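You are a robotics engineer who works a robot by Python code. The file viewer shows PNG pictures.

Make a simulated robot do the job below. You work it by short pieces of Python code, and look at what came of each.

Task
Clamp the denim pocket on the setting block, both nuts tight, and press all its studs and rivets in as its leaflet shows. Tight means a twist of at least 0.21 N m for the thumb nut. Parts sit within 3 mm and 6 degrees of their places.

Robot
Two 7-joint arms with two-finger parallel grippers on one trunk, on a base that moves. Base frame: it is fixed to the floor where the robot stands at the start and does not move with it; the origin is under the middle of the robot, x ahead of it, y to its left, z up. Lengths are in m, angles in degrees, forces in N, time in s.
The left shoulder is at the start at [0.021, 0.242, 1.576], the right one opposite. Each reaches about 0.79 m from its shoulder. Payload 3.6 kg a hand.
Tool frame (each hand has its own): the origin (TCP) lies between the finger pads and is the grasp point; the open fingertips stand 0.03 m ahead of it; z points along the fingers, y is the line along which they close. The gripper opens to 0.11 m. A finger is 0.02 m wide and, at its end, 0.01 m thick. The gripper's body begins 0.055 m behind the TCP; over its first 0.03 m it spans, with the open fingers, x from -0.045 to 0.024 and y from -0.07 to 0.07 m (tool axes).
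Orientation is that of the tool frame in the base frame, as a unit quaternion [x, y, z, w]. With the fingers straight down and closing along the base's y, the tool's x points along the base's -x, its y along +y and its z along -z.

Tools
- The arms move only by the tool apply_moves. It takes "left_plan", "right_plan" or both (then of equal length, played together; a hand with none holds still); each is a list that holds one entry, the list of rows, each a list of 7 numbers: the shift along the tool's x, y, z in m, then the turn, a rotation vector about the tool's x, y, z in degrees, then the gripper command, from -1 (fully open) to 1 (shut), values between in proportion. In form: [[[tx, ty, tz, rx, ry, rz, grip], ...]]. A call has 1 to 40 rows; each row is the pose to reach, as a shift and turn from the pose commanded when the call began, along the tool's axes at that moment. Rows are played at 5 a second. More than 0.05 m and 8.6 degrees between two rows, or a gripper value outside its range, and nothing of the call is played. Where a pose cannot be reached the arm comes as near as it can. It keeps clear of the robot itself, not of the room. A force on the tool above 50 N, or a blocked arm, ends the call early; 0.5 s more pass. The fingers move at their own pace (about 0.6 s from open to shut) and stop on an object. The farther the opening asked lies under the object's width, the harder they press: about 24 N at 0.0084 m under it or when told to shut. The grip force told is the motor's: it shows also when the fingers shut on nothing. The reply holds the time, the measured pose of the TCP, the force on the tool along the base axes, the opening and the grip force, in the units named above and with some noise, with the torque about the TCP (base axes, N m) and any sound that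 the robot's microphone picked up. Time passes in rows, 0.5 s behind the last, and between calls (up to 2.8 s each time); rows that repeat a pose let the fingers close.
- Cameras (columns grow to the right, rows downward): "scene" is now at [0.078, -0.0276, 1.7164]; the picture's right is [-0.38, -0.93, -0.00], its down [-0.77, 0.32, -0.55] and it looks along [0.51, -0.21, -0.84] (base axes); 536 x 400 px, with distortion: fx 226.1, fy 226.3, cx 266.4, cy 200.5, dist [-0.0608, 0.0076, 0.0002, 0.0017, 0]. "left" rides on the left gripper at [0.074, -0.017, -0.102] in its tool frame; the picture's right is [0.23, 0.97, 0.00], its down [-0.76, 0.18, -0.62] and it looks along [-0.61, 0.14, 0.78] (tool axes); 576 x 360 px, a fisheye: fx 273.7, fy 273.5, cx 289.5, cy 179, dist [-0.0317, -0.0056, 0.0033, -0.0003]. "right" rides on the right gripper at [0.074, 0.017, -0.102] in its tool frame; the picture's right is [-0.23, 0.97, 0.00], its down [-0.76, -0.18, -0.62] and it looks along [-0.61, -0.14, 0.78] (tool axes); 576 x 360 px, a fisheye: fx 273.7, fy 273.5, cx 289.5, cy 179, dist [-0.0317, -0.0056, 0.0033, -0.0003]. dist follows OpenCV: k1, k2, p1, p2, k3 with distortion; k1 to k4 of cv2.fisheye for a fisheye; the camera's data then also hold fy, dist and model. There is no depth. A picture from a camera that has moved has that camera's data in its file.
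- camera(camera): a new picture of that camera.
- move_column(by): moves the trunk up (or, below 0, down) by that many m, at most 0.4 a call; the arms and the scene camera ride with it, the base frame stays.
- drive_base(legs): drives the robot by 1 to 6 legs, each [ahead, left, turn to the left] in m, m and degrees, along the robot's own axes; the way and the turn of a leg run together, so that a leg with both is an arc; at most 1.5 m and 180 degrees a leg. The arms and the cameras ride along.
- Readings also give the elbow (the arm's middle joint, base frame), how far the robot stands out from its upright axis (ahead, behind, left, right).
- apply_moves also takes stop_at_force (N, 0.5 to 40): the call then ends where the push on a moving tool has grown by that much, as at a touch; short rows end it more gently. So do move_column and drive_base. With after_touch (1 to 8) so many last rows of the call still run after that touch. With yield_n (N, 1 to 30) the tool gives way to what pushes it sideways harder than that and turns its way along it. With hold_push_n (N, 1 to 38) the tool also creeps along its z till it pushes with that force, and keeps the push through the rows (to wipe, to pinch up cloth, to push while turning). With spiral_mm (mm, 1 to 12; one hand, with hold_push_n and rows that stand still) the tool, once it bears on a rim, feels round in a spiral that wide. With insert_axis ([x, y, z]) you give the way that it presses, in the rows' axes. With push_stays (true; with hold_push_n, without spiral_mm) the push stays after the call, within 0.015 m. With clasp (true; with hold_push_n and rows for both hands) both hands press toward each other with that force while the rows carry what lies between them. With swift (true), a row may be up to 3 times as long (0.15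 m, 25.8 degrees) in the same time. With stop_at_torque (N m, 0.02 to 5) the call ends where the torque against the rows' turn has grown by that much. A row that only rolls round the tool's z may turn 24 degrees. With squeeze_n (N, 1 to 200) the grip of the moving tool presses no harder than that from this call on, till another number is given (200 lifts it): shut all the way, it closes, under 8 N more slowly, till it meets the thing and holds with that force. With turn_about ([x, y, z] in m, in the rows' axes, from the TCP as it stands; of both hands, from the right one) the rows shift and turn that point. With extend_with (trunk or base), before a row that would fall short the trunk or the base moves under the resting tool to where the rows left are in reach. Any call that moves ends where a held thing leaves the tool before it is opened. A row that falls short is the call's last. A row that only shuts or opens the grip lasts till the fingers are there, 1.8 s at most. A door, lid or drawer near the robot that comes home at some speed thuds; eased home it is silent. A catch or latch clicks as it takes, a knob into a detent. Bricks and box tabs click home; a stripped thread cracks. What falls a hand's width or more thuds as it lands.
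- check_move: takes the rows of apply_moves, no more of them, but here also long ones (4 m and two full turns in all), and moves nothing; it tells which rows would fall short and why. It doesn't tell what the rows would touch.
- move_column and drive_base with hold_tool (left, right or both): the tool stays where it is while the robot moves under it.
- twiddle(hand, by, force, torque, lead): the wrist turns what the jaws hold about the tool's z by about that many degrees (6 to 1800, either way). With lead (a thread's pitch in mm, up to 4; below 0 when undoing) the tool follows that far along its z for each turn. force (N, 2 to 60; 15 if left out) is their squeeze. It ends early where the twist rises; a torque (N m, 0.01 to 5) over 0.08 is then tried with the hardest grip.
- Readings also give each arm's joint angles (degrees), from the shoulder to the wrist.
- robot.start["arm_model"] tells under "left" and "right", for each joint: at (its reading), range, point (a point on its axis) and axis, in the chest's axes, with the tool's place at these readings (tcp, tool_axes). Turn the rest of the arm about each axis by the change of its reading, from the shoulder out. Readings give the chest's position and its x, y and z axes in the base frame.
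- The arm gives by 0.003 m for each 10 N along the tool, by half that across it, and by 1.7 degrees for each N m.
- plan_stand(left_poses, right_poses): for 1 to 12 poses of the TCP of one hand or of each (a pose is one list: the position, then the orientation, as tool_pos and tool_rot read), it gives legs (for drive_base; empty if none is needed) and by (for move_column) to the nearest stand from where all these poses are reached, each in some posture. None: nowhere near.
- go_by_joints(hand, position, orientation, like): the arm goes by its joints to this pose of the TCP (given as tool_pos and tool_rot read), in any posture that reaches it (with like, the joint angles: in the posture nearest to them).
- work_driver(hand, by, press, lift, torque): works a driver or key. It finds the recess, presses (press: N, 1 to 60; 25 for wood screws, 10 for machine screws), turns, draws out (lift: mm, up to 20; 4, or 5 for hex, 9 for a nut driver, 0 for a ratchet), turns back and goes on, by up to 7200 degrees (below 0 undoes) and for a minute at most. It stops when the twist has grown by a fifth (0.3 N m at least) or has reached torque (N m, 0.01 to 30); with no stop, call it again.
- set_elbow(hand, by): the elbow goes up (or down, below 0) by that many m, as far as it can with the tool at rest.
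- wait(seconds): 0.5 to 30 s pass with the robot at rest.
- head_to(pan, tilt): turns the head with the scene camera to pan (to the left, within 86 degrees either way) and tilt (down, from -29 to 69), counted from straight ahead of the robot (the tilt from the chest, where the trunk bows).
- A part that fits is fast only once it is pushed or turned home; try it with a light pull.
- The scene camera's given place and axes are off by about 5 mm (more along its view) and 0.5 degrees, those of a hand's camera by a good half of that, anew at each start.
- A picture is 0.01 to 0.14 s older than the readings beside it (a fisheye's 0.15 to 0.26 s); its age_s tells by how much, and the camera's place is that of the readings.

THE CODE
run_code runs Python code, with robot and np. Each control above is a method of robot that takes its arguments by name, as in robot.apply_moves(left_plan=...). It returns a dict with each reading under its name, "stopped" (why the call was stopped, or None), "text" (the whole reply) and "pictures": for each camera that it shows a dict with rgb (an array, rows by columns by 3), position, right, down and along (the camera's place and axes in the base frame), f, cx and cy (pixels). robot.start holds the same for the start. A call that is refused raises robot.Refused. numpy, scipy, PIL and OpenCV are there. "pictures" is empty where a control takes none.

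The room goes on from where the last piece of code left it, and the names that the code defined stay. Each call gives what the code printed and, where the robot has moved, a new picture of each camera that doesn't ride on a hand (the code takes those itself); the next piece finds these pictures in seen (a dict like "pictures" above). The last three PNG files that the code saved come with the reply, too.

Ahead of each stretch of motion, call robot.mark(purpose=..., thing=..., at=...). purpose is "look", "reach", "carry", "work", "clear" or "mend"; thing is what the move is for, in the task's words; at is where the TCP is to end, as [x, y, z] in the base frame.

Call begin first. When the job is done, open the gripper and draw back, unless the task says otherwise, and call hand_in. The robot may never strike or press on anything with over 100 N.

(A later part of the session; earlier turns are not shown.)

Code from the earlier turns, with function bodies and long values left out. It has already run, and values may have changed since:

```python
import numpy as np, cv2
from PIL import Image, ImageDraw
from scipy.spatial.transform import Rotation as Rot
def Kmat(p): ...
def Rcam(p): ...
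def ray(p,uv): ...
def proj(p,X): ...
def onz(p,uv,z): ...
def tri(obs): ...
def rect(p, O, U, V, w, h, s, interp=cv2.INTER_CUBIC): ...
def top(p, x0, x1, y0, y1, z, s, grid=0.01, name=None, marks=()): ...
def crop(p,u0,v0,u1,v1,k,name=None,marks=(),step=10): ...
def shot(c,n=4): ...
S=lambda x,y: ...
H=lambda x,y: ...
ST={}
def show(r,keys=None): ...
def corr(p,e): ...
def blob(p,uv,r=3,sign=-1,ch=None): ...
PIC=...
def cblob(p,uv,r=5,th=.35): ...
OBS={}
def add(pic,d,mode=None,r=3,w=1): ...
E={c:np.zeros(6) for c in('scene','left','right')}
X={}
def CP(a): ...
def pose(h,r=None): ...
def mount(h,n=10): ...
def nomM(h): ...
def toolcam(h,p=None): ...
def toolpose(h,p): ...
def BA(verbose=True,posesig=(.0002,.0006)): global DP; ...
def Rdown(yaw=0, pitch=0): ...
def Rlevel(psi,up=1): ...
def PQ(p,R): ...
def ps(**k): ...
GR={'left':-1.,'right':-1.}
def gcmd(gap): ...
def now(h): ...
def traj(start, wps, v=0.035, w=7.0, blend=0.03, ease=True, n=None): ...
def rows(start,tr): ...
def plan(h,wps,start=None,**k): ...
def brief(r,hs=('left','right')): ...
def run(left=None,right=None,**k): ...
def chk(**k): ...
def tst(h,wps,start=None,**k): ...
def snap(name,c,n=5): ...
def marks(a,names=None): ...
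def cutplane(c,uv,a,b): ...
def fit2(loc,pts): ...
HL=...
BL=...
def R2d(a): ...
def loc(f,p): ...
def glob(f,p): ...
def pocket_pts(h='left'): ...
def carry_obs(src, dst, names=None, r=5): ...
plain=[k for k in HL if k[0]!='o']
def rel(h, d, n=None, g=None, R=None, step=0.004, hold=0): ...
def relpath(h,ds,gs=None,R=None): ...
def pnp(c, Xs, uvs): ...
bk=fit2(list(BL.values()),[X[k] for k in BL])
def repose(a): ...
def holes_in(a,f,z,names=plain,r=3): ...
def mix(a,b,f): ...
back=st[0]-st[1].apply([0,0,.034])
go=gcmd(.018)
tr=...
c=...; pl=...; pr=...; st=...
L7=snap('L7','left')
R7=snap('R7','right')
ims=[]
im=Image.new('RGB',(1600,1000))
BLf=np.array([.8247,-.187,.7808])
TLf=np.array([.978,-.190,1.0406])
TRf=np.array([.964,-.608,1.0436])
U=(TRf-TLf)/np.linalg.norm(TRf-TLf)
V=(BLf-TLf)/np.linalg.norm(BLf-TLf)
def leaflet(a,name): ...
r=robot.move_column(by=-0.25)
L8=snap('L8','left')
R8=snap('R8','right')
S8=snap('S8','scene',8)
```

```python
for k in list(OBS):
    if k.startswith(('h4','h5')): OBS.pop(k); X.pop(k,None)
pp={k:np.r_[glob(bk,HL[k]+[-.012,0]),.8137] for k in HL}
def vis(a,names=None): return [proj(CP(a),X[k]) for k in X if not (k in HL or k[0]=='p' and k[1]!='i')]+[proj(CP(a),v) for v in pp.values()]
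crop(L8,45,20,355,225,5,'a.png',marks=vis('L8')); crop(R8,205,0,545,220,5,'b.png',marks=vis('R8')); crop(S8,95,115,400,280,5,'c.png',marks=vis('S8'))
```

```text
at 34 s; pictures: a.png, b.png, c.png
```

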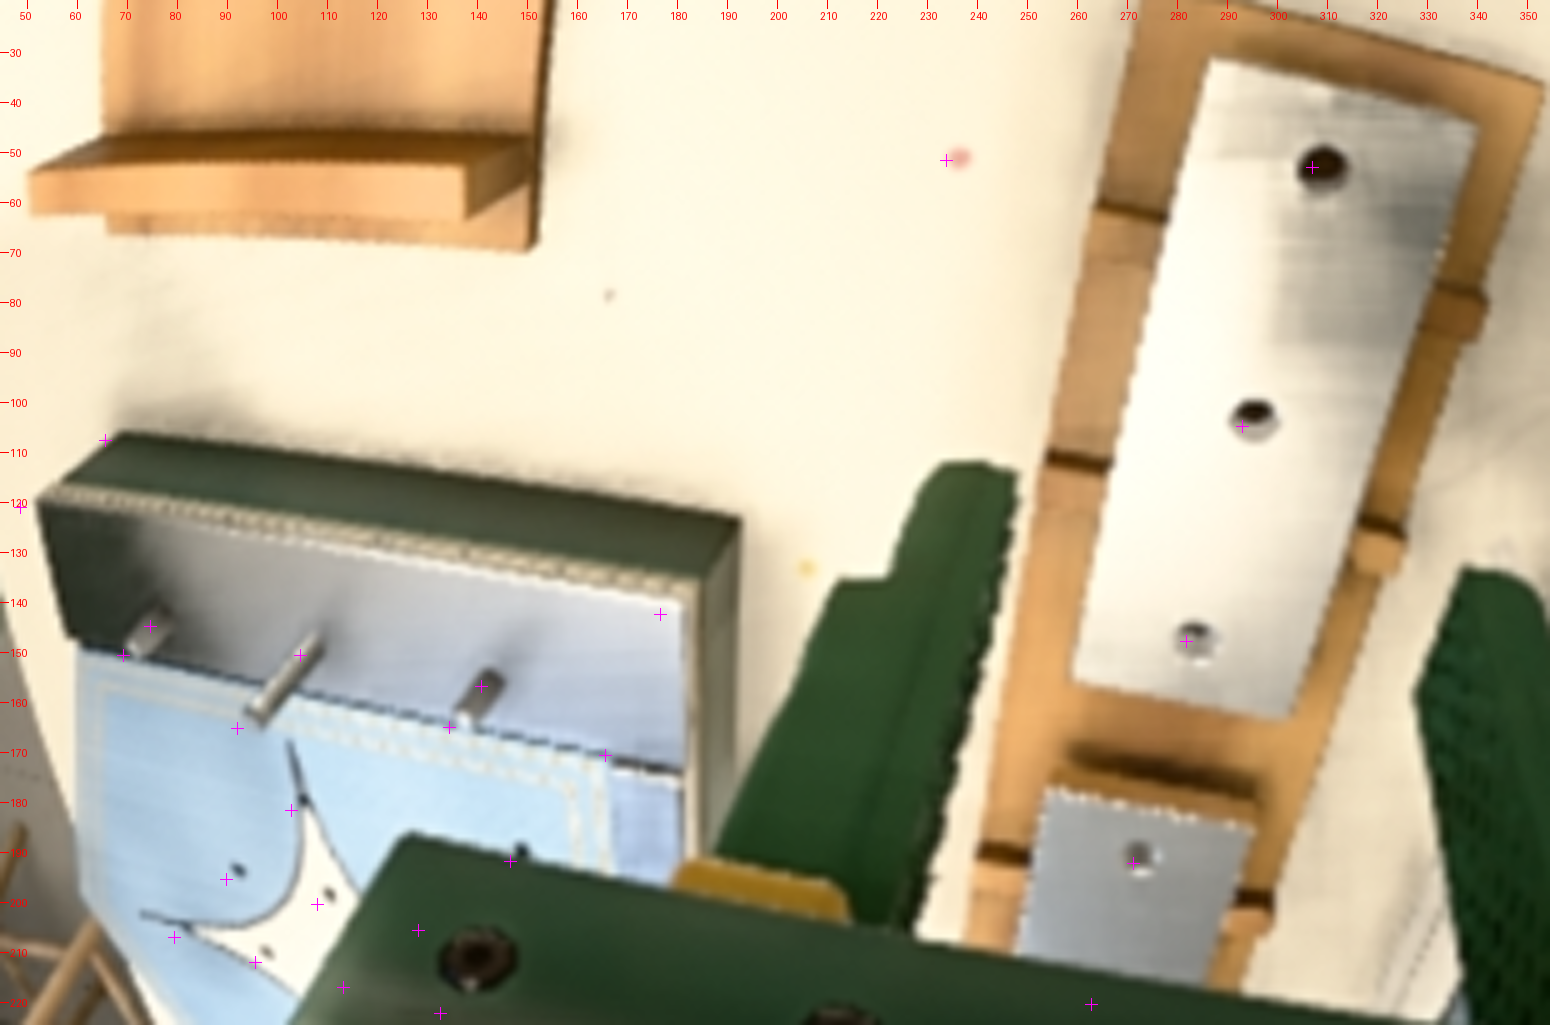

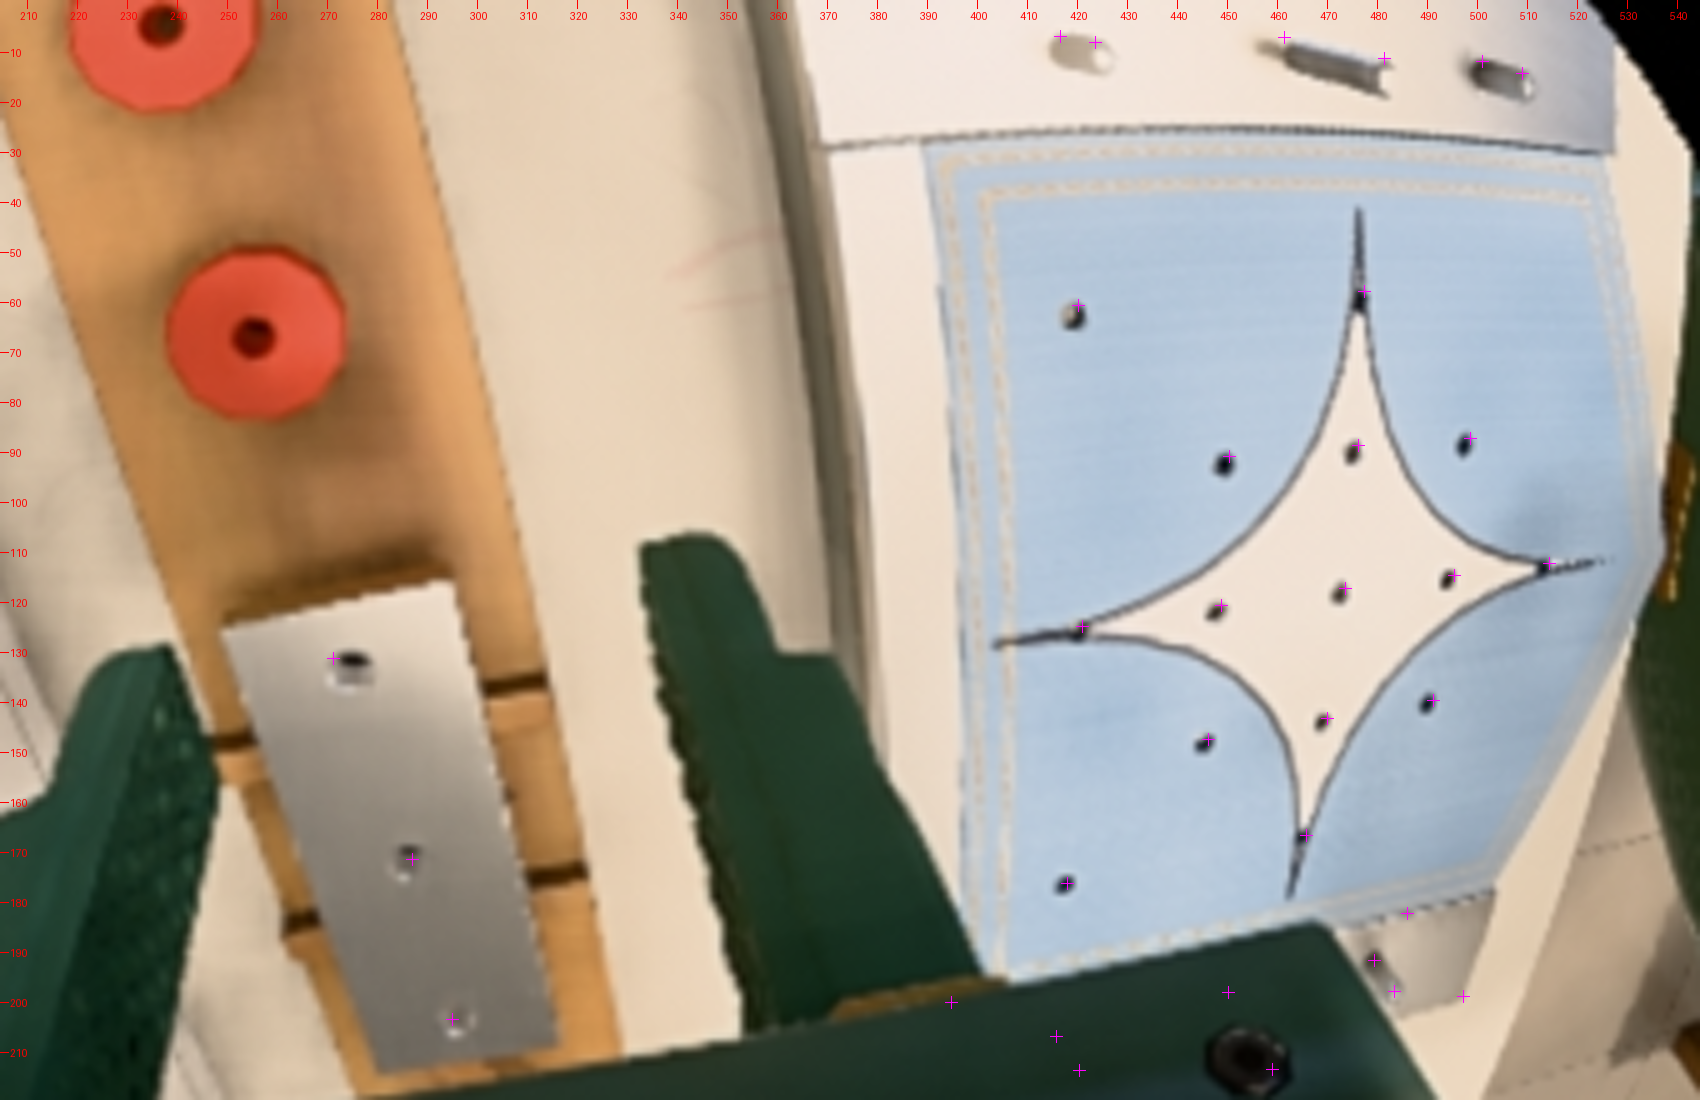

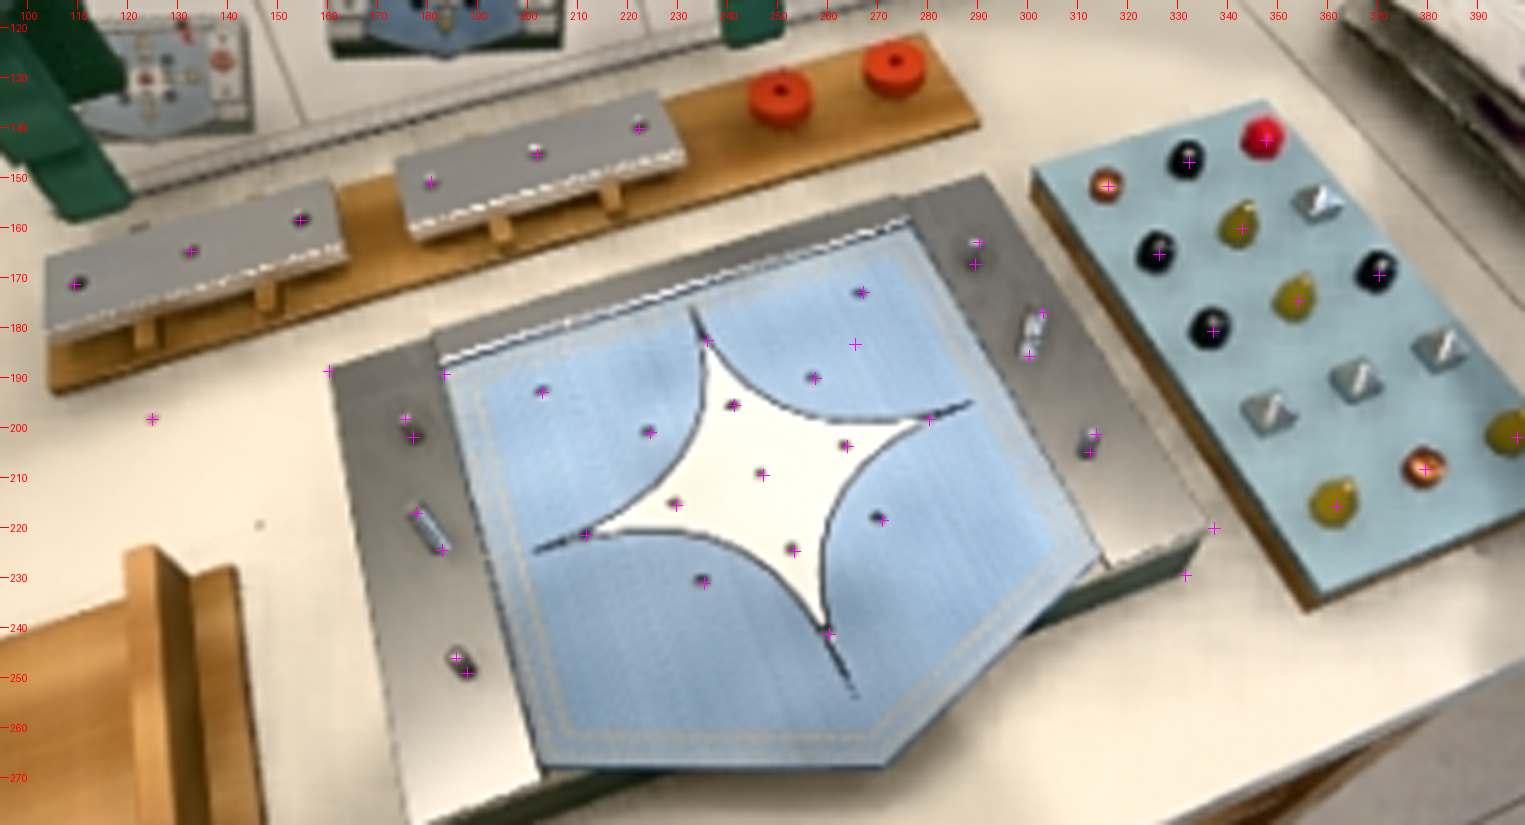

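```python
add('L8',dict(bl1=(309,53.6),bl2=(295.2,103.6),bl3=(283.3,147.8),br1=(272.4,191),spot=(236.2,51.2),spot2=(166.2,78.5),bNLb=(68.7,105.8),pinNLb=(76.5,144.5),pinNLt=(72,149),pinFLb=(142.5,156),pinFLt=(137.5,162.3),scLb=(107.5,148.7),scLt=(95,163.3),HoL=(104.9,179.6),
  blA=(286.5,30.8),blB=(340,44),blC=(302.8,162.8),blD=(258.8,155.3)),w=.6)
add('L8',dict(HdNL=(92,193.6),HiL=(110.2,198.3),HiN=(97.7,209.8)),'d',2)
add('R8',dict(br3=(274.4,133.5),br2=(285.6,171.8),br1=(295.6,203.6),nLh=(255.3,67),nRh=(236.5,4.6),pinFRb=(417.5,9),pinFRt=(424.6,11.2),pinNRb=(500.8,13.9),pinNRt=(509.8,17),scRb=(463,10.7),scRt=(481.5,15.2),HoR=(476.2,59.8),HoF=(420,126.3),HoL=(465,167),HoN=(513.2,113),
  brA=(248.8,125.3),brB=(295,115.3),brC=(316,208.8),brD=(280,214)),w=.6)
for a,r_ in(('R8',3),('S8',2),('R6',3)):
    add(a,{'H'+k:proj(CP(a),pp[k])+({'R8':[-1,1.3]}.get(a,0)) for k in plain},'d',r_)
add('R7',{'H'+k:proj(CP('R7'),pp[k]) for k in('hc','iR','iN','iF')},'d',2,.4)
add('S8',dict(bl1=(110.2,171.1),bl2=(132.6,164.5),bl3=(154.8,158.4),br1=(180.5,150.5),br2=(201.6,144.7),br3=(222.4,139.3),nLh=(250.5,132.6),nRh=(273.5,126.6),spot=(125,198.2),spot2=(146.3,219.4),pinFLt=(175.3,198),pinFLb=(177.3,201.3),pinNLt=(185.7,245.2),pinNLb=(187.8,248.7),scLt=(177.8,216.5),scLb=(182.8,224),pinFRt=(289.5,162.7),pinFRb=(289,167),pinNRt=(313,200.7),pinNRb=(311.7,204.8),scRt=(302,177),scRb=(300,185.3),HoL=(211.4,221.3),HoN=(259.5,240.7),HoR=(279.7,198),HoF=(235.4,182.3),
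  blA=(103.3,166),blB=(103.3,166),brA=(225.5,132.8)),w=.6)
OBS['blA'].pop('S8')
add('S8',dict(t40=(315.7,151.5),t01=(379.2,208)),'c',5,.7)
add('S2',dict(nLh=(241.4,170.8),nRh=(255.9,166.5)),w=.5)
add('R7',dict(nLh=(273.2,28.7),br3=(282,62),br2=(287.7,84.2),br1=(292.9,105.6),bl3=(299,130),bl2=(303.2,148.2),bl1=(307,165.2),spot=(332,149)),w=.7)
add('L7',dict(bl1=(298.8,20.2),bl2=(292.5,44),bl3=(286.4,67),br1=(280,93.8),br2=(275.2,114.8),br3=(270.7,134),nLh=(264.8,159.6),nRh=(260.5,179),spot=(263.7,20.5)),w=.7)
add('L7',{'H'+k:proj(CP('L7'),pp[k]) for k in('dNR','dFR','dNL','dFL')},'d',2,.4)
import time; t0=time.time(); BA(['H','b','pin','sc','n','spot'],posesig=(.0004,.0015)); print(time.time()-t0)
```

```text
moved R8 HrR [0.73843977 1.56728175]
moved R7 Hhc [0.17636315 1.46381934]
moved L7 HdNR [ 1.24395237 -0.178193  ]
scene [ 2.8  1.4 -2.1] [-0.32  0.56  0.3 ] sd [0.8 0.9 0.6] [0.08 0.08 0.08]
left [ 1.   0.9 -5.1] [-0.18 -0.33 -0.31] sd [0.3 0.3 0.4] [0.1  0.08 0.07]
right [1.2 1.8 3.9] [-0.16 -0.16 -0.07] sd [0.3 0.3 0.4] [0.08 0.07 0.06]
bNLb [ 512.2 -289.7  778.6] [0.5 0.5 0.6] 10 0.6
bNRb [ 508.4 -531.1  778.5] [0.4 0.4 0.8] 10 0.6
bNL [ 511.8 -289.2  811. ] [0.6 0.7 1. ] 4 1.2
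bNR [ 507.7 -531.4  811.4] [0.4 0.4 0.7] 6 0.8
bFL [ 670.5 -292.6  812. ] [0.8 0.7 0.9] 9 0.3
pinNLb [ 548.5 -313.5  813.1] [0.4 0.4 0.6] 13 0.8
pinNLt [ 549.3 -313.   822.8] [0.4 0.4 0.6] 8 0.5
pinFLb [ 632.8 -314.3  812.7] [0.4 0.4 0.6] 9 0.9
pinFLt [ 632.6 -314.3  823.2] [0.4 0.4 0.6] 8 0.8
pinNRb [ 545.7 -509.   812.3] [0.4 0.3 0.5] 10 0.5
pinNRt [ 545.3 -509.   823.7] [0.4 0.3 0.5] 11 0.9
scLb [ 590.6 -314.2  811.4] [0.4 0.4 0.6] 8 0.6
scLt [ 590.2 -314.1  835.2] [0.5 0.4 0.6] 6 0.8
pinFRt [ 629.2 -510.2  823.6] [0.4 0.4 0.6] 7 0.3
scRb [ 587.3 -510.1  810.7] [0.4 0.4 0.6] 8 1.0
scRt [ 586.3 -509.7  834.7] [0.4 0.4 0.6] 8 1.1
bl1 [ 760.7 -205.6  799.2] [0.5 0.5 0.8] 13 0.5
bl2 [ 760.  -247.8  798.8] [0.4 0.4 0.7] 12 0.6
bl3 [ 758.8 -289.4  799.5] [0.4 0.4 0.7] 13 0.4
br1 [ 758.4 -340.2  799.6] [0.4 0.4 0.7] 12 0.3
br2 [ 757.8 -382.1  798.8] [0.5 0.5 0.8] 8 0.6
br3 [ 757. -424.  799.] [0.5 0.4 0.8] 8 0.4
spot [ 705.2 -219.3  777.5] [0.4 0.4 0.7] 13 0.4
bFR [-2496158.7  1059826.8  3567692.7] [9.85496863e+10 4.18524720e+10 1.40784777e+11] 3 0.1
pinFRb [ 629.4 -510.5  812.3] [0.4 0.4 0.6] 7 0.2
spot2 [ 644.2 -251.3  777.5] [0.6 0.5 0.9] 2 0.1
HoL [ 577.8 -355.7  811.9] [0.5 0.5 0.7] 3 0.2
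blB [ 780.7 -193.   798. ] [0.6 0.6 1.3] 2 0.0
HdNL [ 549.9 -383.4  812.1] [0.4 0.4 0.6] 5 0.2
HiL [ 577.9 -383.8  811.9] [0.4 0.4 0.6] 4 0.2
HiN [ 549.5 -411.3  812. ] [0.4 0.4 0.6] 5 0.5
nLh [ 755.6 -484.2  798.4] [0.5 0.5 1. ] 5 0.2
nRh [ 754.7 -536.1  798.2] [0.5 0.5 1.2] 4 0.3
HoR [ 576.6 -467.6  812.2] [0.6 0.5 0.8] 2 0.1
HoF [ 633.6 -412.3  812.3] [0.5 0.5 0.8] 2 0.0
HoN [ 521.3 -411.1  811.7] [0.6 0.5 0.8] 2 0.2
brA [ 776.1 -436.4  797.6] [0.7 0.7 1.3] 2 0.0
Hhc [ 577.3 -411.7  812.1] [0.4 0.4 0.6] 4 0.8
HiF [ 605.2 -411.9  811.8] [0.4 0.4 0.6] 4 1.0
HiR [ 577.  -439.8  812.2] [0.4 0.4 0.5] 4 0.6
HdNR [ 549.2 -439.3  812.2] [0.4 0.4 0.5] 4 0.4
HdFL [ 605.7 -384.3  812.3] [0.4 0.4 0.6] 4 0.5
HdFR [ 605.  -440.1  812.3] [0.4 0.4 0.5] 4 0.6
HrL [ 634.  -356.8  812.1] [0.4 0.4 0.6] 3 0.2
HrR [ 632.2 -468.   812.4] [0.4 0.4 0.6] 3 0.3
cost 126.40477297727107 1024 [[[0.2, 0.1], [0.3, -0.1], [-0.4, 0.2], [-0.3, 0.1]], [[0.2, 0.2], [0.1, 0.2], [-0.0, 0.1], [-0.3, 0.3]]]
29.67078685760498
at 34 s; pictures: none, as the robot has not moved
```

```python
OBS.pop('bFR'); X.pop('bFR')
bk=fit2(list(BL.values()),[X[k] for k in BL]); print('block',bk)
pk=fit2(list(HL.values()),[X['H'+k] for k in HL]); print('pocket',pk,loc(bk,pk[0]))
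fl=fit2([(0,.042),(0,0),(0,-.042)],[X['bl1'],X['bl2'],X['bl3']]); fr=fit2([(0,.042),(0,0),(0,-.042)],[X['br1'],X['br2'],X['br3']]); print(fl,fr)
for k in 'ABCD': print(k,(loc(fl,onz(CP('L8'),OBS['bl'+k]['L8'][0],.7992))*1e3).round(1),(loc(fr,onz(CP('R8'),OBS['br'+k]['R8'][0],.7992))*1e3).round(1))
A=rect(CP('S8'),np.r_[glob(fl,[-.018,.065]),.81],np.r_[R2d(fl[1])@[0,-1],0],[0,0,-1],.27,.04,.00017); im=Image.fromarray(A); d=ImageDraw.Draw(im)
for z in np.arange(.775,.81,.005): r=(.81-z)/.00017; d.line([(0,r),(25,r)],fill=(255,0,0)); d.text((28,r-5),'%.0f'%(z*1e3),fill=(255,0,0))
b=top(CP('L8'),.73,.79,-.31,-.18,.7992,.0001,.005)
I=Image.new('RGB',(im.width,im.height+b.height)); I.paste(im,(0,0)); I.paste(b,(0,im.height)); I.save('a.png')
crop(S8,235,115,300,150,16,'b.png'); top(CP('R8'),.73,.78,-.56,-.46,.7983,.0001,.005,'c.png')
```

```text
block (array([ 0.58892883, -0.41181589]), np.float64(-0.9864439602543013), np.float64(0.9992182287039386), np.float64(0.0009198194624970846))
pocket (array([ 0.57734014, -0.41171036]), np.float64(-0.725234992964932), np.float64(0.9974610450253233), np.float64(0.0004323496524054615)) [-1.15887844e-02 -9.39940362e-05]
(array([ 0.75981565, -0.24760369]), np.float64(-1.2817490802783946), np.float64(0.9976882828115087), np.float64(0.00024430965998559206)) (array([ 0.75770943, -0.38207641]), np.float64(-0.9597541794250484), np.float64(0.99744126496483), np.float64(0.00011066504765949725))
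A [-19.8  54.8] [ 18.9 -54.8]
B [19.4 55.2] [-20.8 -54.9]
C [ 20.4 -53.7] [-19.5  54.2]
D [-19.1 -54.9] [19.3 53.4]
at 34 s; pictures: a.png, b.png, c.png
```

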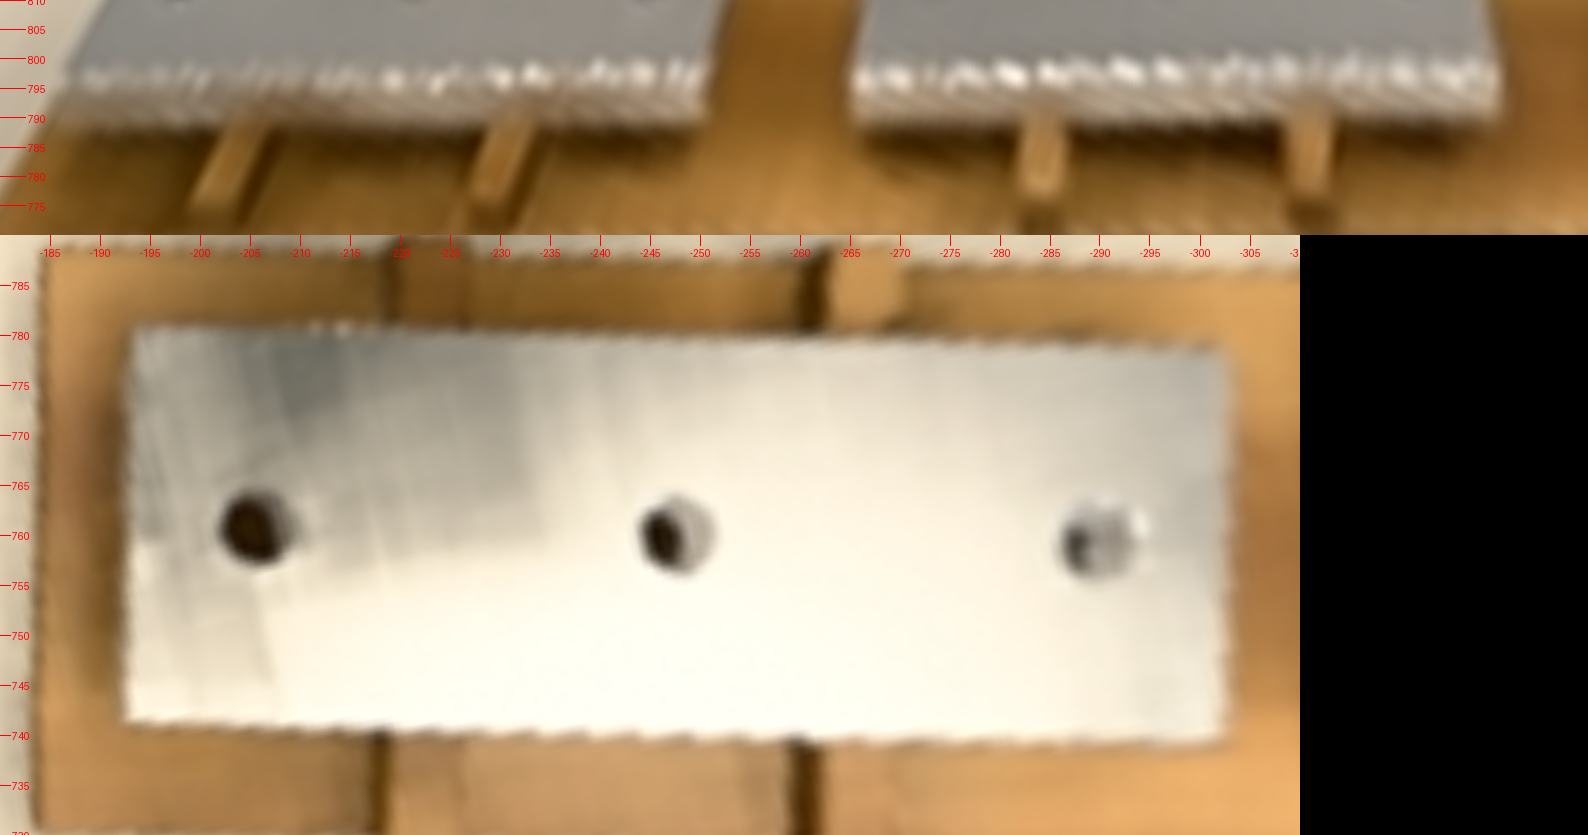

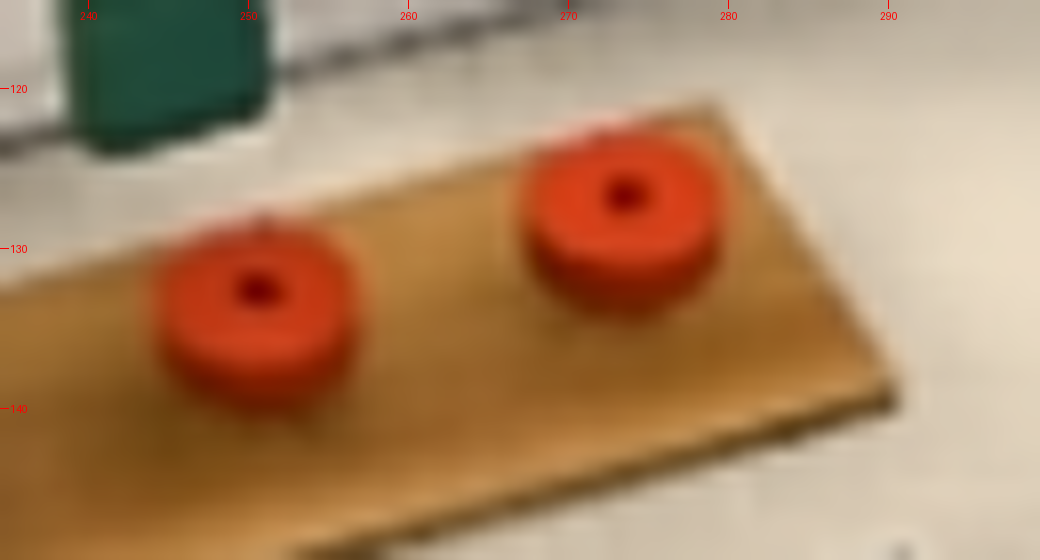

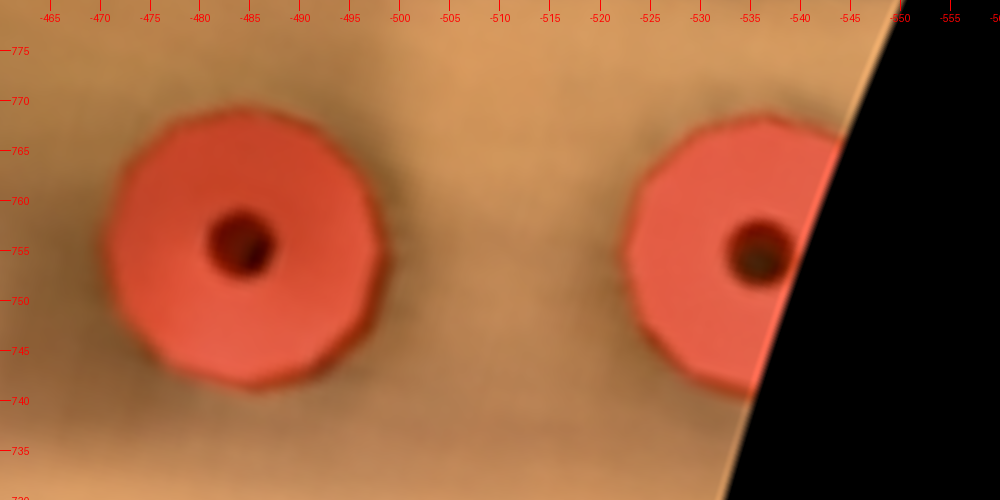

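```python
ZP=.812
def cur(h):
    p,R=now(h)
    if h+'_tool_pos' in ST:
        p2,R2=pose(h)
        if np.linalg.norm(p2-p)<.003: p=(p+p2)/2; R=Rot.concatenate([R,R2]).mean()
    return p,R
ST.update({k:v for k,v in r.items() if k!='pictures'})
scL=glob(bk,[0,.098]); scR=glob(bk,[0,-.098]); print(scL,scR)
GL=np.r_[fl[0],.8225]; GRr=np.r_[fr[0],.8225]
print(tst('left',[(GL+[0,0,.02],Rdown(-91.2)),(GL,),(GL+[0,0,.065],),(np.r_[scL,.885],Rdown(-1)),(np.r_[scL,.843],)]))
print(tst('right',[(GRr+[0,0,.05],Rdown(89)),(GRr,),(GRr+[0,0,.065],),(np.r_[scR,.885],Rdown(-1)),(np.r_[scR,.843],)]))
robot.mark(purpose='reach',thing='left clamp bar',at=list(GL))
pl=plan('left',[(GL+[0,0,.025],Rdown(-91.2)),(GL,)],start=cur('left'),v=.02,blend=.015)
r=run(left=pl); print(r['left_tool_pos'])
L9=snap('L9','left'); crop(L9,190,20,400,230,6,'a.png',marks=[proj(CP('L9'),X[k]) for k in('bl1','bl2','bl3')])
```

```text
Traceback (most recent call last):
  File "code38", line 9, in <module>
    ST.update({k:v for k,v in r.items() if k!='pictures'})
                              ^^^^^^^
AttributeError: 'numpy.float64' object has no attribute 'items'. Did you mean: 'item'?
at 34 s; pictures: none, as the robot has not moved
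```

```python
scL=glob(bk,[0,.098]); scR=glob(bk,[0,-.098]); print(scL,scR)
GL=np.r_[fl[0],.8225]; GRr=np.r_[fr[0],.8225]
print(tst('left',[(GL+[0,0,.02],Rdown(-91.2)),(GL,),(GL+[0,0,.065],),(np.r_[scL,.885],Rdown(-1)),(np.r_[scL,.843],)]))
print(tst('right',[(GRr+[0,0,.05],Rdown(89)),(GRr,),(GRr+[0,0,.065],),(np.r_[scR,.885],Rdown(-1)),(np.r_[scR,.843],)]))
robot.mark(purpose='reach',thing='left clamp bar',at=list(GL))
pl=plan('left',[(GL+[0,0,.025],Rdown(-91.2)),(GL,)],start=cur('left'),v=.02,blend=.015)
r=run(left=pl); print(r['left_tool_pos'])
L9=snap('L9','left'); crop(L9,190,20,400,230,6,'a.png',marks=[proj(CP('L9'),X[k]) for k in('bl1','bl2','bl3')])
```

```text
[ 0.59061598 -0.31383041] [ 0.58724167 -0.50980136]
(20, 'every row is in reach')
(22, 'every row is in reach')
t 35.9 stopped: None
  left [ 759.5 -248.   821.3] rot [ -0.35   0.11 -90.94] F [-0.3, 0.7, -0.1] T [0.01, -0.02, 0.0] gap 0.05 0.0 J [112.4, 22.9, -83.2, 86.3, 130.5, -119.7, 13.2] el [0.6079, -0.0043, 0.9819]
  > left joints allow a turn about the tool's z of: [210.0, -200.0]
[0.7593, -0.247, 0.8213]
at 36 s; pictures: scene, a.png
```

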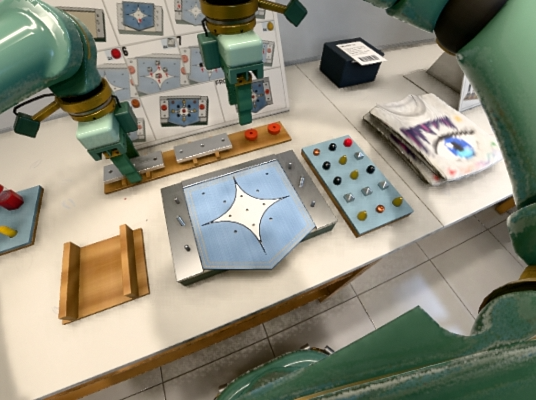

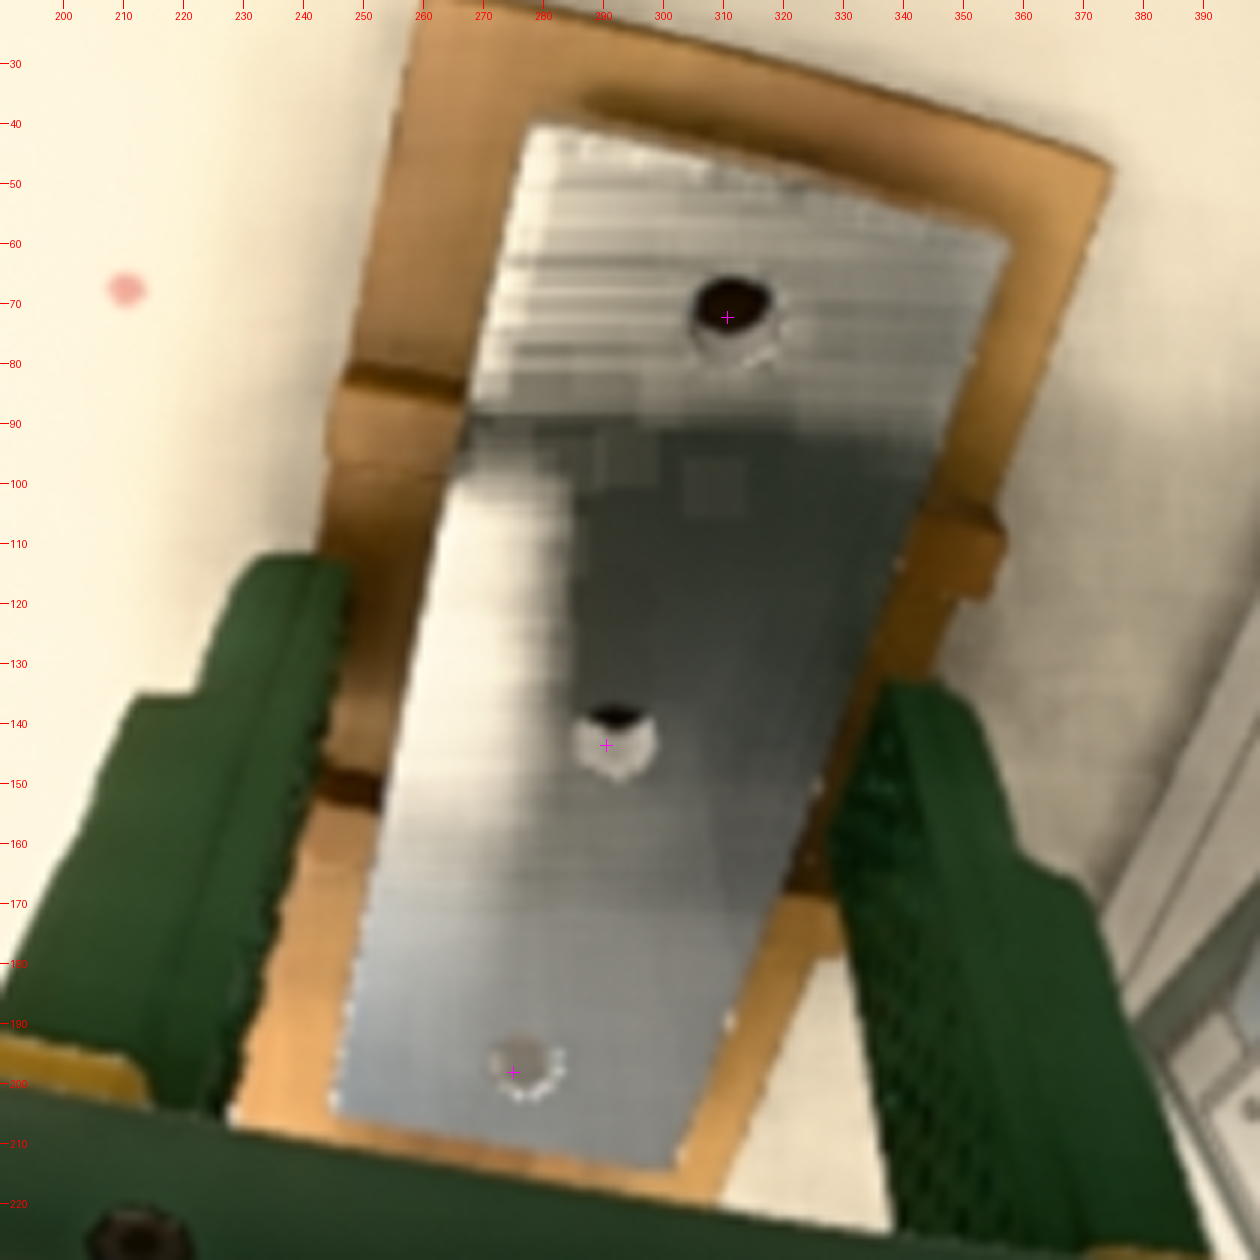

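```python
r=run(left=relpath('left',[[.0005,0,.0008]]*2,[1,1]))
gl=cur('left')
robot.mark(purpose='carry',thing='left clamp bar',at=list(np.r_[scL,.843]))
pl=plan('left',[(GL+[0,0,.06],),(np.r_[scL,.885]+[.02,.005,0],Rdown(-5)),(np.r_[scL,.874],Rdown(-1))],start=gl,v=.03,w=7.5,blend=.03)
pr=plan('right',[(GRr+[0,-.01,.045],Rdown(89)),(GRr+[0,0,.025],)],start=cur('right'),n=10); pr=[[0,0,0,0,0,0,GR['right']]]*(len(pl)-10)+pr
chk(left=pl,right=pr)
r=run(left=pl,right=pr); print(r['left_tool_pos'])
L10=snap('L10','left'); S10=snap('S10','scene',8); crop(L10,190,0,400,230,6,'a.png',marks=vis('L10')); crop(S10,140,140,260,270,10,'b.png',marks=vis('S10'))
```

```text
t 36.9 stopped: None
  left [ 761.6 -246.5  821.7] rot [  0.16   0.13 -90.93] F [-1.1, 0.2, -0.4] T [0.02, -0.03, 0.03] gap 0.0393 24.3 J [112.4, 22.9, -83.1, 86.4, 130.0, -119.6, 13.2] el [0.6079, -0.0043, 0.9819]
  > left joints allow a turn about the tool's z of: [210.0, -200.0]
every row is in reach
t 40.4 stopped: None
  left [ 590.3 -313.6  875.4] rot [ 0.22  0.23 -1.13] F [-0.4, -1.1, 0.0] T [0.01, -0.03, -0.04] gap 0.0393 23.8 J [145.6, 16.8, -105.3, 116.3, 142.9, -87.0, 115.3] el [0.5692, -0.0352, 1.1379]
  right [ 755.7 -382.8  847.1] rot [4.000e-02 0.000e+00 8.912e+01] F [-0.5, 0.2, -0.4] T [-0.03, -0.02, 0.03] gap 0.05 0.0 J [118.6, 14.7, -87.6, 80.4, 134.3, -116.6, 15.9] el [0.612, -0.6346, 1.0088]
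  > left joints allow a turn about the tool's z of: [340.0, -80.0]
  > right joints allow a turn about the tool's z of: [190.0, -220.0]
[0.5888, -0.3153, 0.8746]
at 40 s; pictures: scene, a.png, b.png
```

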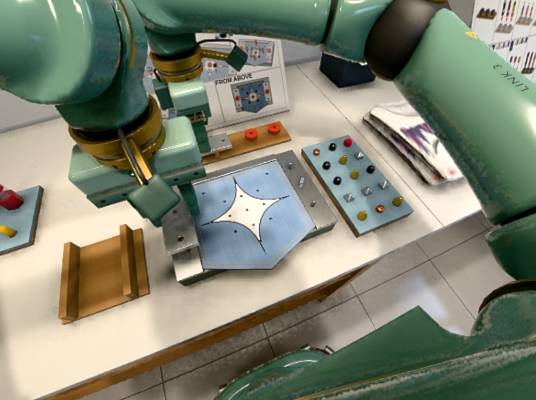

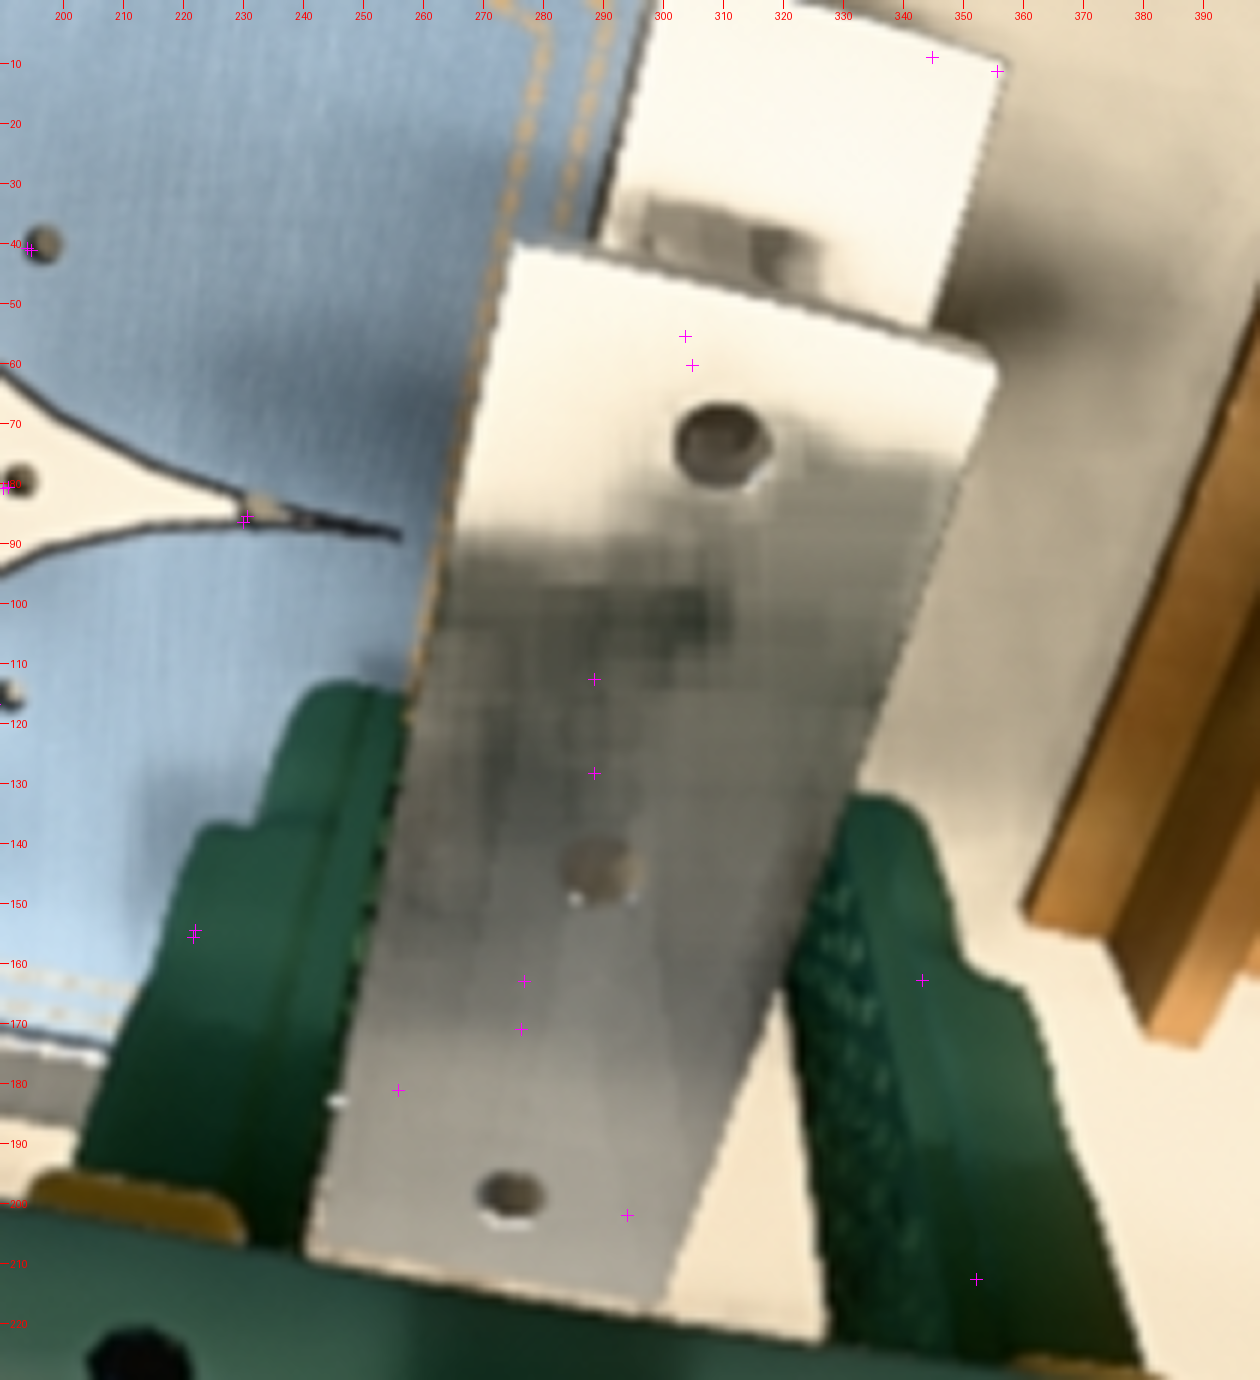

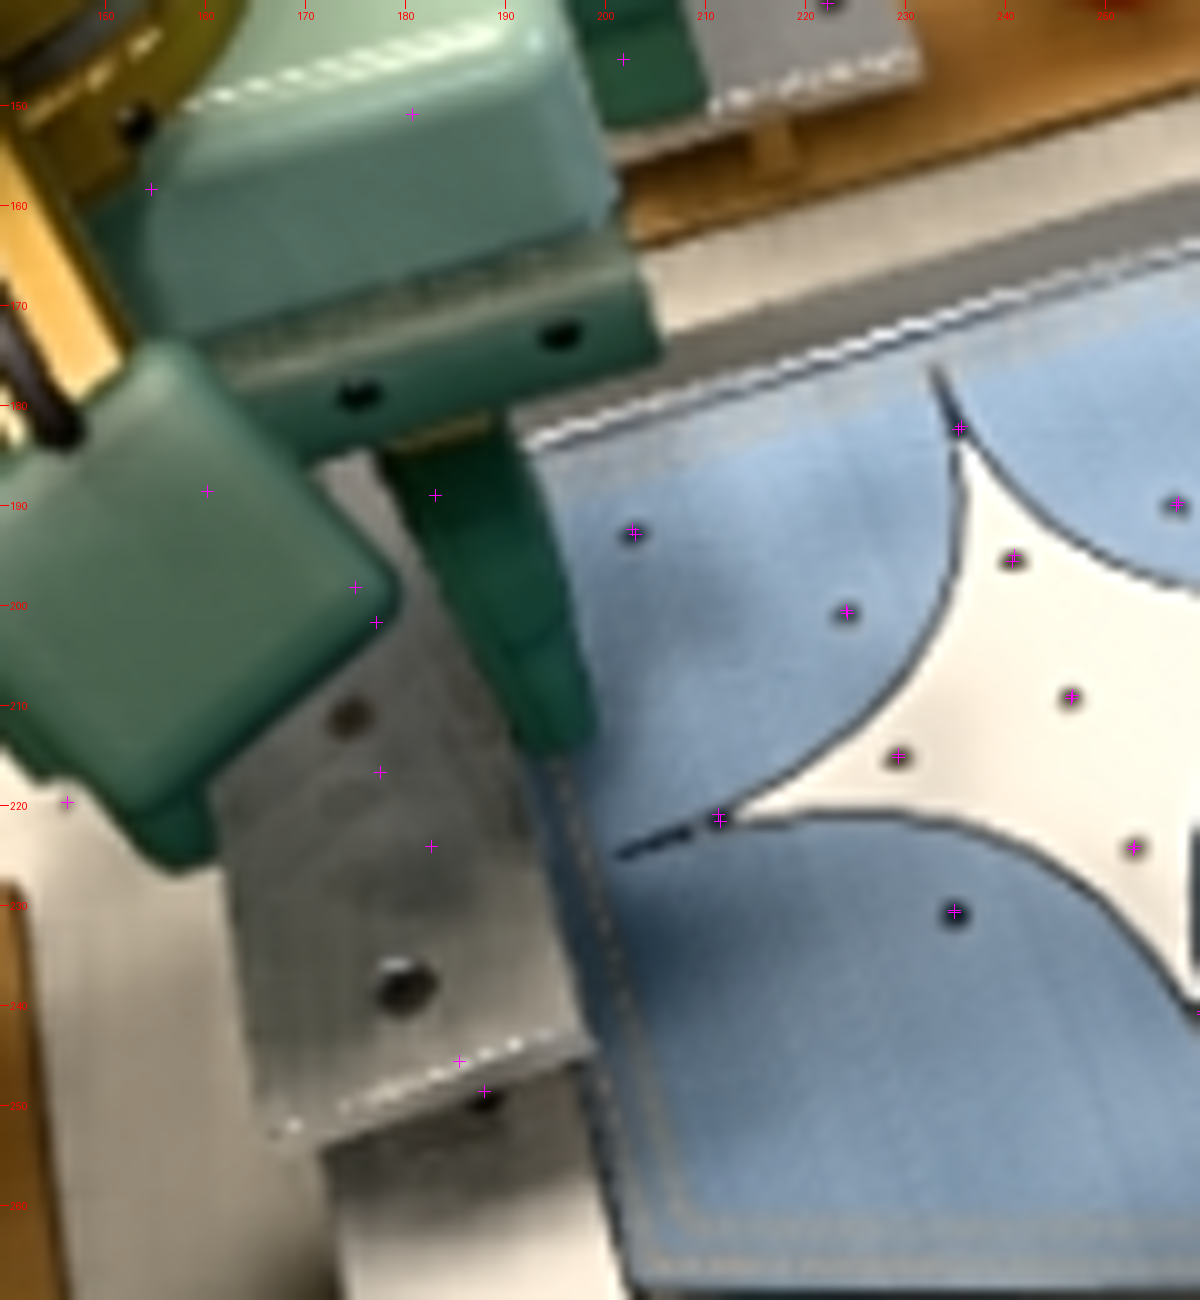

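```python
def circ(c,P,rads,search=.003,s=.0001,show=False):
    # centre of a round edge in the level plane through P
    h=search+max(rads)+.0012; O=np.array(P)+[h,h,0]
    A=rect(c,O,[0,-1,0],[-1,0,0],2*h,2*h,s).astype(np.float32); A=cv2.GaussianBlur(A,(0,0),.00015/s)
    gy,gx=np.gradient(A,axis=0),np.gradient(A,axis=1)
    n=A.shape[0]; m=int(search/s); c0=h/s; best=(-1,)
    th=np.linspace(0,2*np.pi,36,endpoint=False); 
    Gs=[np.sqrt(np.linalg.norm(gx*np.cos(t)+gy*np.sin(t),axis=2)+1e-3) for t in th[:18]]
    jj,ii=np.meshgrid(np.arange(-m,m+1,dtype=np.float32),np.arange(-m,m+1,dtype=np.float32))
    for rad in rads:
        sc=sum(cv2.remap(Gs[k%18].astype(np.float32),(jj+c0+rad/s*np.cos(t)).astype(np.float32),(ii+c0+rad/s*np.sin(t)).astype(np.float32),cv2.INTER_LINEAR) for k,t in enumerate(th))/36
        i,j=np.unravel_index(sc.argmax(),sc.shape)
        if sc[i,j]>best[0]: best=(sc[i,j],np.array(P)+[-(i-m)*s,-(j-m)*s,0],rad,(j-m+c0,i-m+c0))
    if show:
        im=Image.fromarray(A.astype(np.uint8)); d=ImageDraw.Draw(im); (a,b),q=best[3],best[2]/s; d.ellipse([a-q,b-q,a+q,b+q],outline=(255,0,0)); return best[:3]+(im,)
    return best[:3]
def sheet(ims,name,k=2,per=6):
    w=max(i.width for i in ims)*k; hh=max(i.height for i in ims)*k
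    I=Image.new('RGB',(w*min(per,len(ims)),hh*((len(ims)+per-1)//per)))
    for n,i in enumerate(ims): I.paste(i.resize((i.width*k,i.height*k)),(w*(n%per),hh*(n//per)))
    I.save(name)
HW={k:np.r_[glob(pk,HL[k]),.8121] for k in HL}
def freepx(h,uv,gap,margin=5):
    # is this pixel clear of the hand itself?
    tc=corr(toolcam(h),E[h]); 
    if not(8<uv[0]<568 and 8<uv[1]<352) or np.hypot(uv[0]-289.5,uv[1]-179)>285: return False
    polys=[]
    for sgn in(-1,1):
        for z0,z1,t in((.0,.031,.0105),(-.06,.004,.016)):
            polys.append([[x,sgn*(gap/2+y),z] for x in(-.0105,.0105) for y in(-.0005,t) for z in(z0,z1)])
    polys.append([[x,y,z] for x in(-.045,.024) for y in(-.075,.075) for z in(-.055,-.09)])
    for Pq in polys:
        hull=cv2.convexHull(proj(tc,np.array(Pq)).astype(np.float32))
        if cv2.pointPolygonTest(hull,(float(uv[0]),float(uv[1])),True)>-margin: return False
    return True
c=CP('L10'); ims=[]; obs=[]
for k in HL:
    uv=proj(c,HW[k])
    if freepx('left',uv,.039):
        b=circ(c,HW[k],[.0017,.0019,.0021,.0023],show=True); ims.append(b[3]); print(k,round(b[0],2),((b[1]-HW[k])*1e3).round(1),b[2]); obs.append((HW[k],proj(c,b[1])))
tp,tR=toolpose('left',PIC['L10'][1])
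for x in(.042,0,-.042):
    b=circ(c,tp+tR.apply([x,0,.0225]),[.0034,.0037,.004],show=True); ims.append(b[3]); print(x,round(b[0],2),(tR.inv().apply(b[1]-tp)*1e3).round(1),b[2],proj(c,b[1]))
sheet(ims,'a.png')
```

```text
hc 3.84 [-0.7  1.7  0. ] 0.0021
iN 4.42 [-0.4  1.5  0. ] 0.0021
iF 4.09 [-0.9  1.4  0. ] 0.0017
iL 4.47 [-0.8  1.4  0. ] 0.0021
iR 4.11 [-0.3  1.8  0. ] 0.0017
dNL 3.54 [-0.5  1.2  0. ] 0.0021
dNR 3.94 [0.1 1.2 0. ] 0.0017
dFL 3.45 [-1.2  1.4  0. ] 0.0021
dFR 3.87 [-0.5  2.   0. ] 0.0019
oF 3.41 [-0.3  1.9  0. ] 0.0017
oL 3.5 [-1.  -2.9  0. ] 0.0017
oR 3.66 [-0.1  1.9  0. ] 0.0017
rR 3.74 [-0.5  2.5  0. ] 0.0017
0.042 4.38 [41.5  0.3 22.5] 0.0037 [309.53907572  73.70036124]
0 1.63 [-0.4 -0.2 22.5] 0.0034 [288.97445571 144.2010931 ]
-0.042 3.15 [-42.4   0.2  22.5] 0.0034 [274.91114702 198.66782966]
at 40 s; pictures: a.png
```

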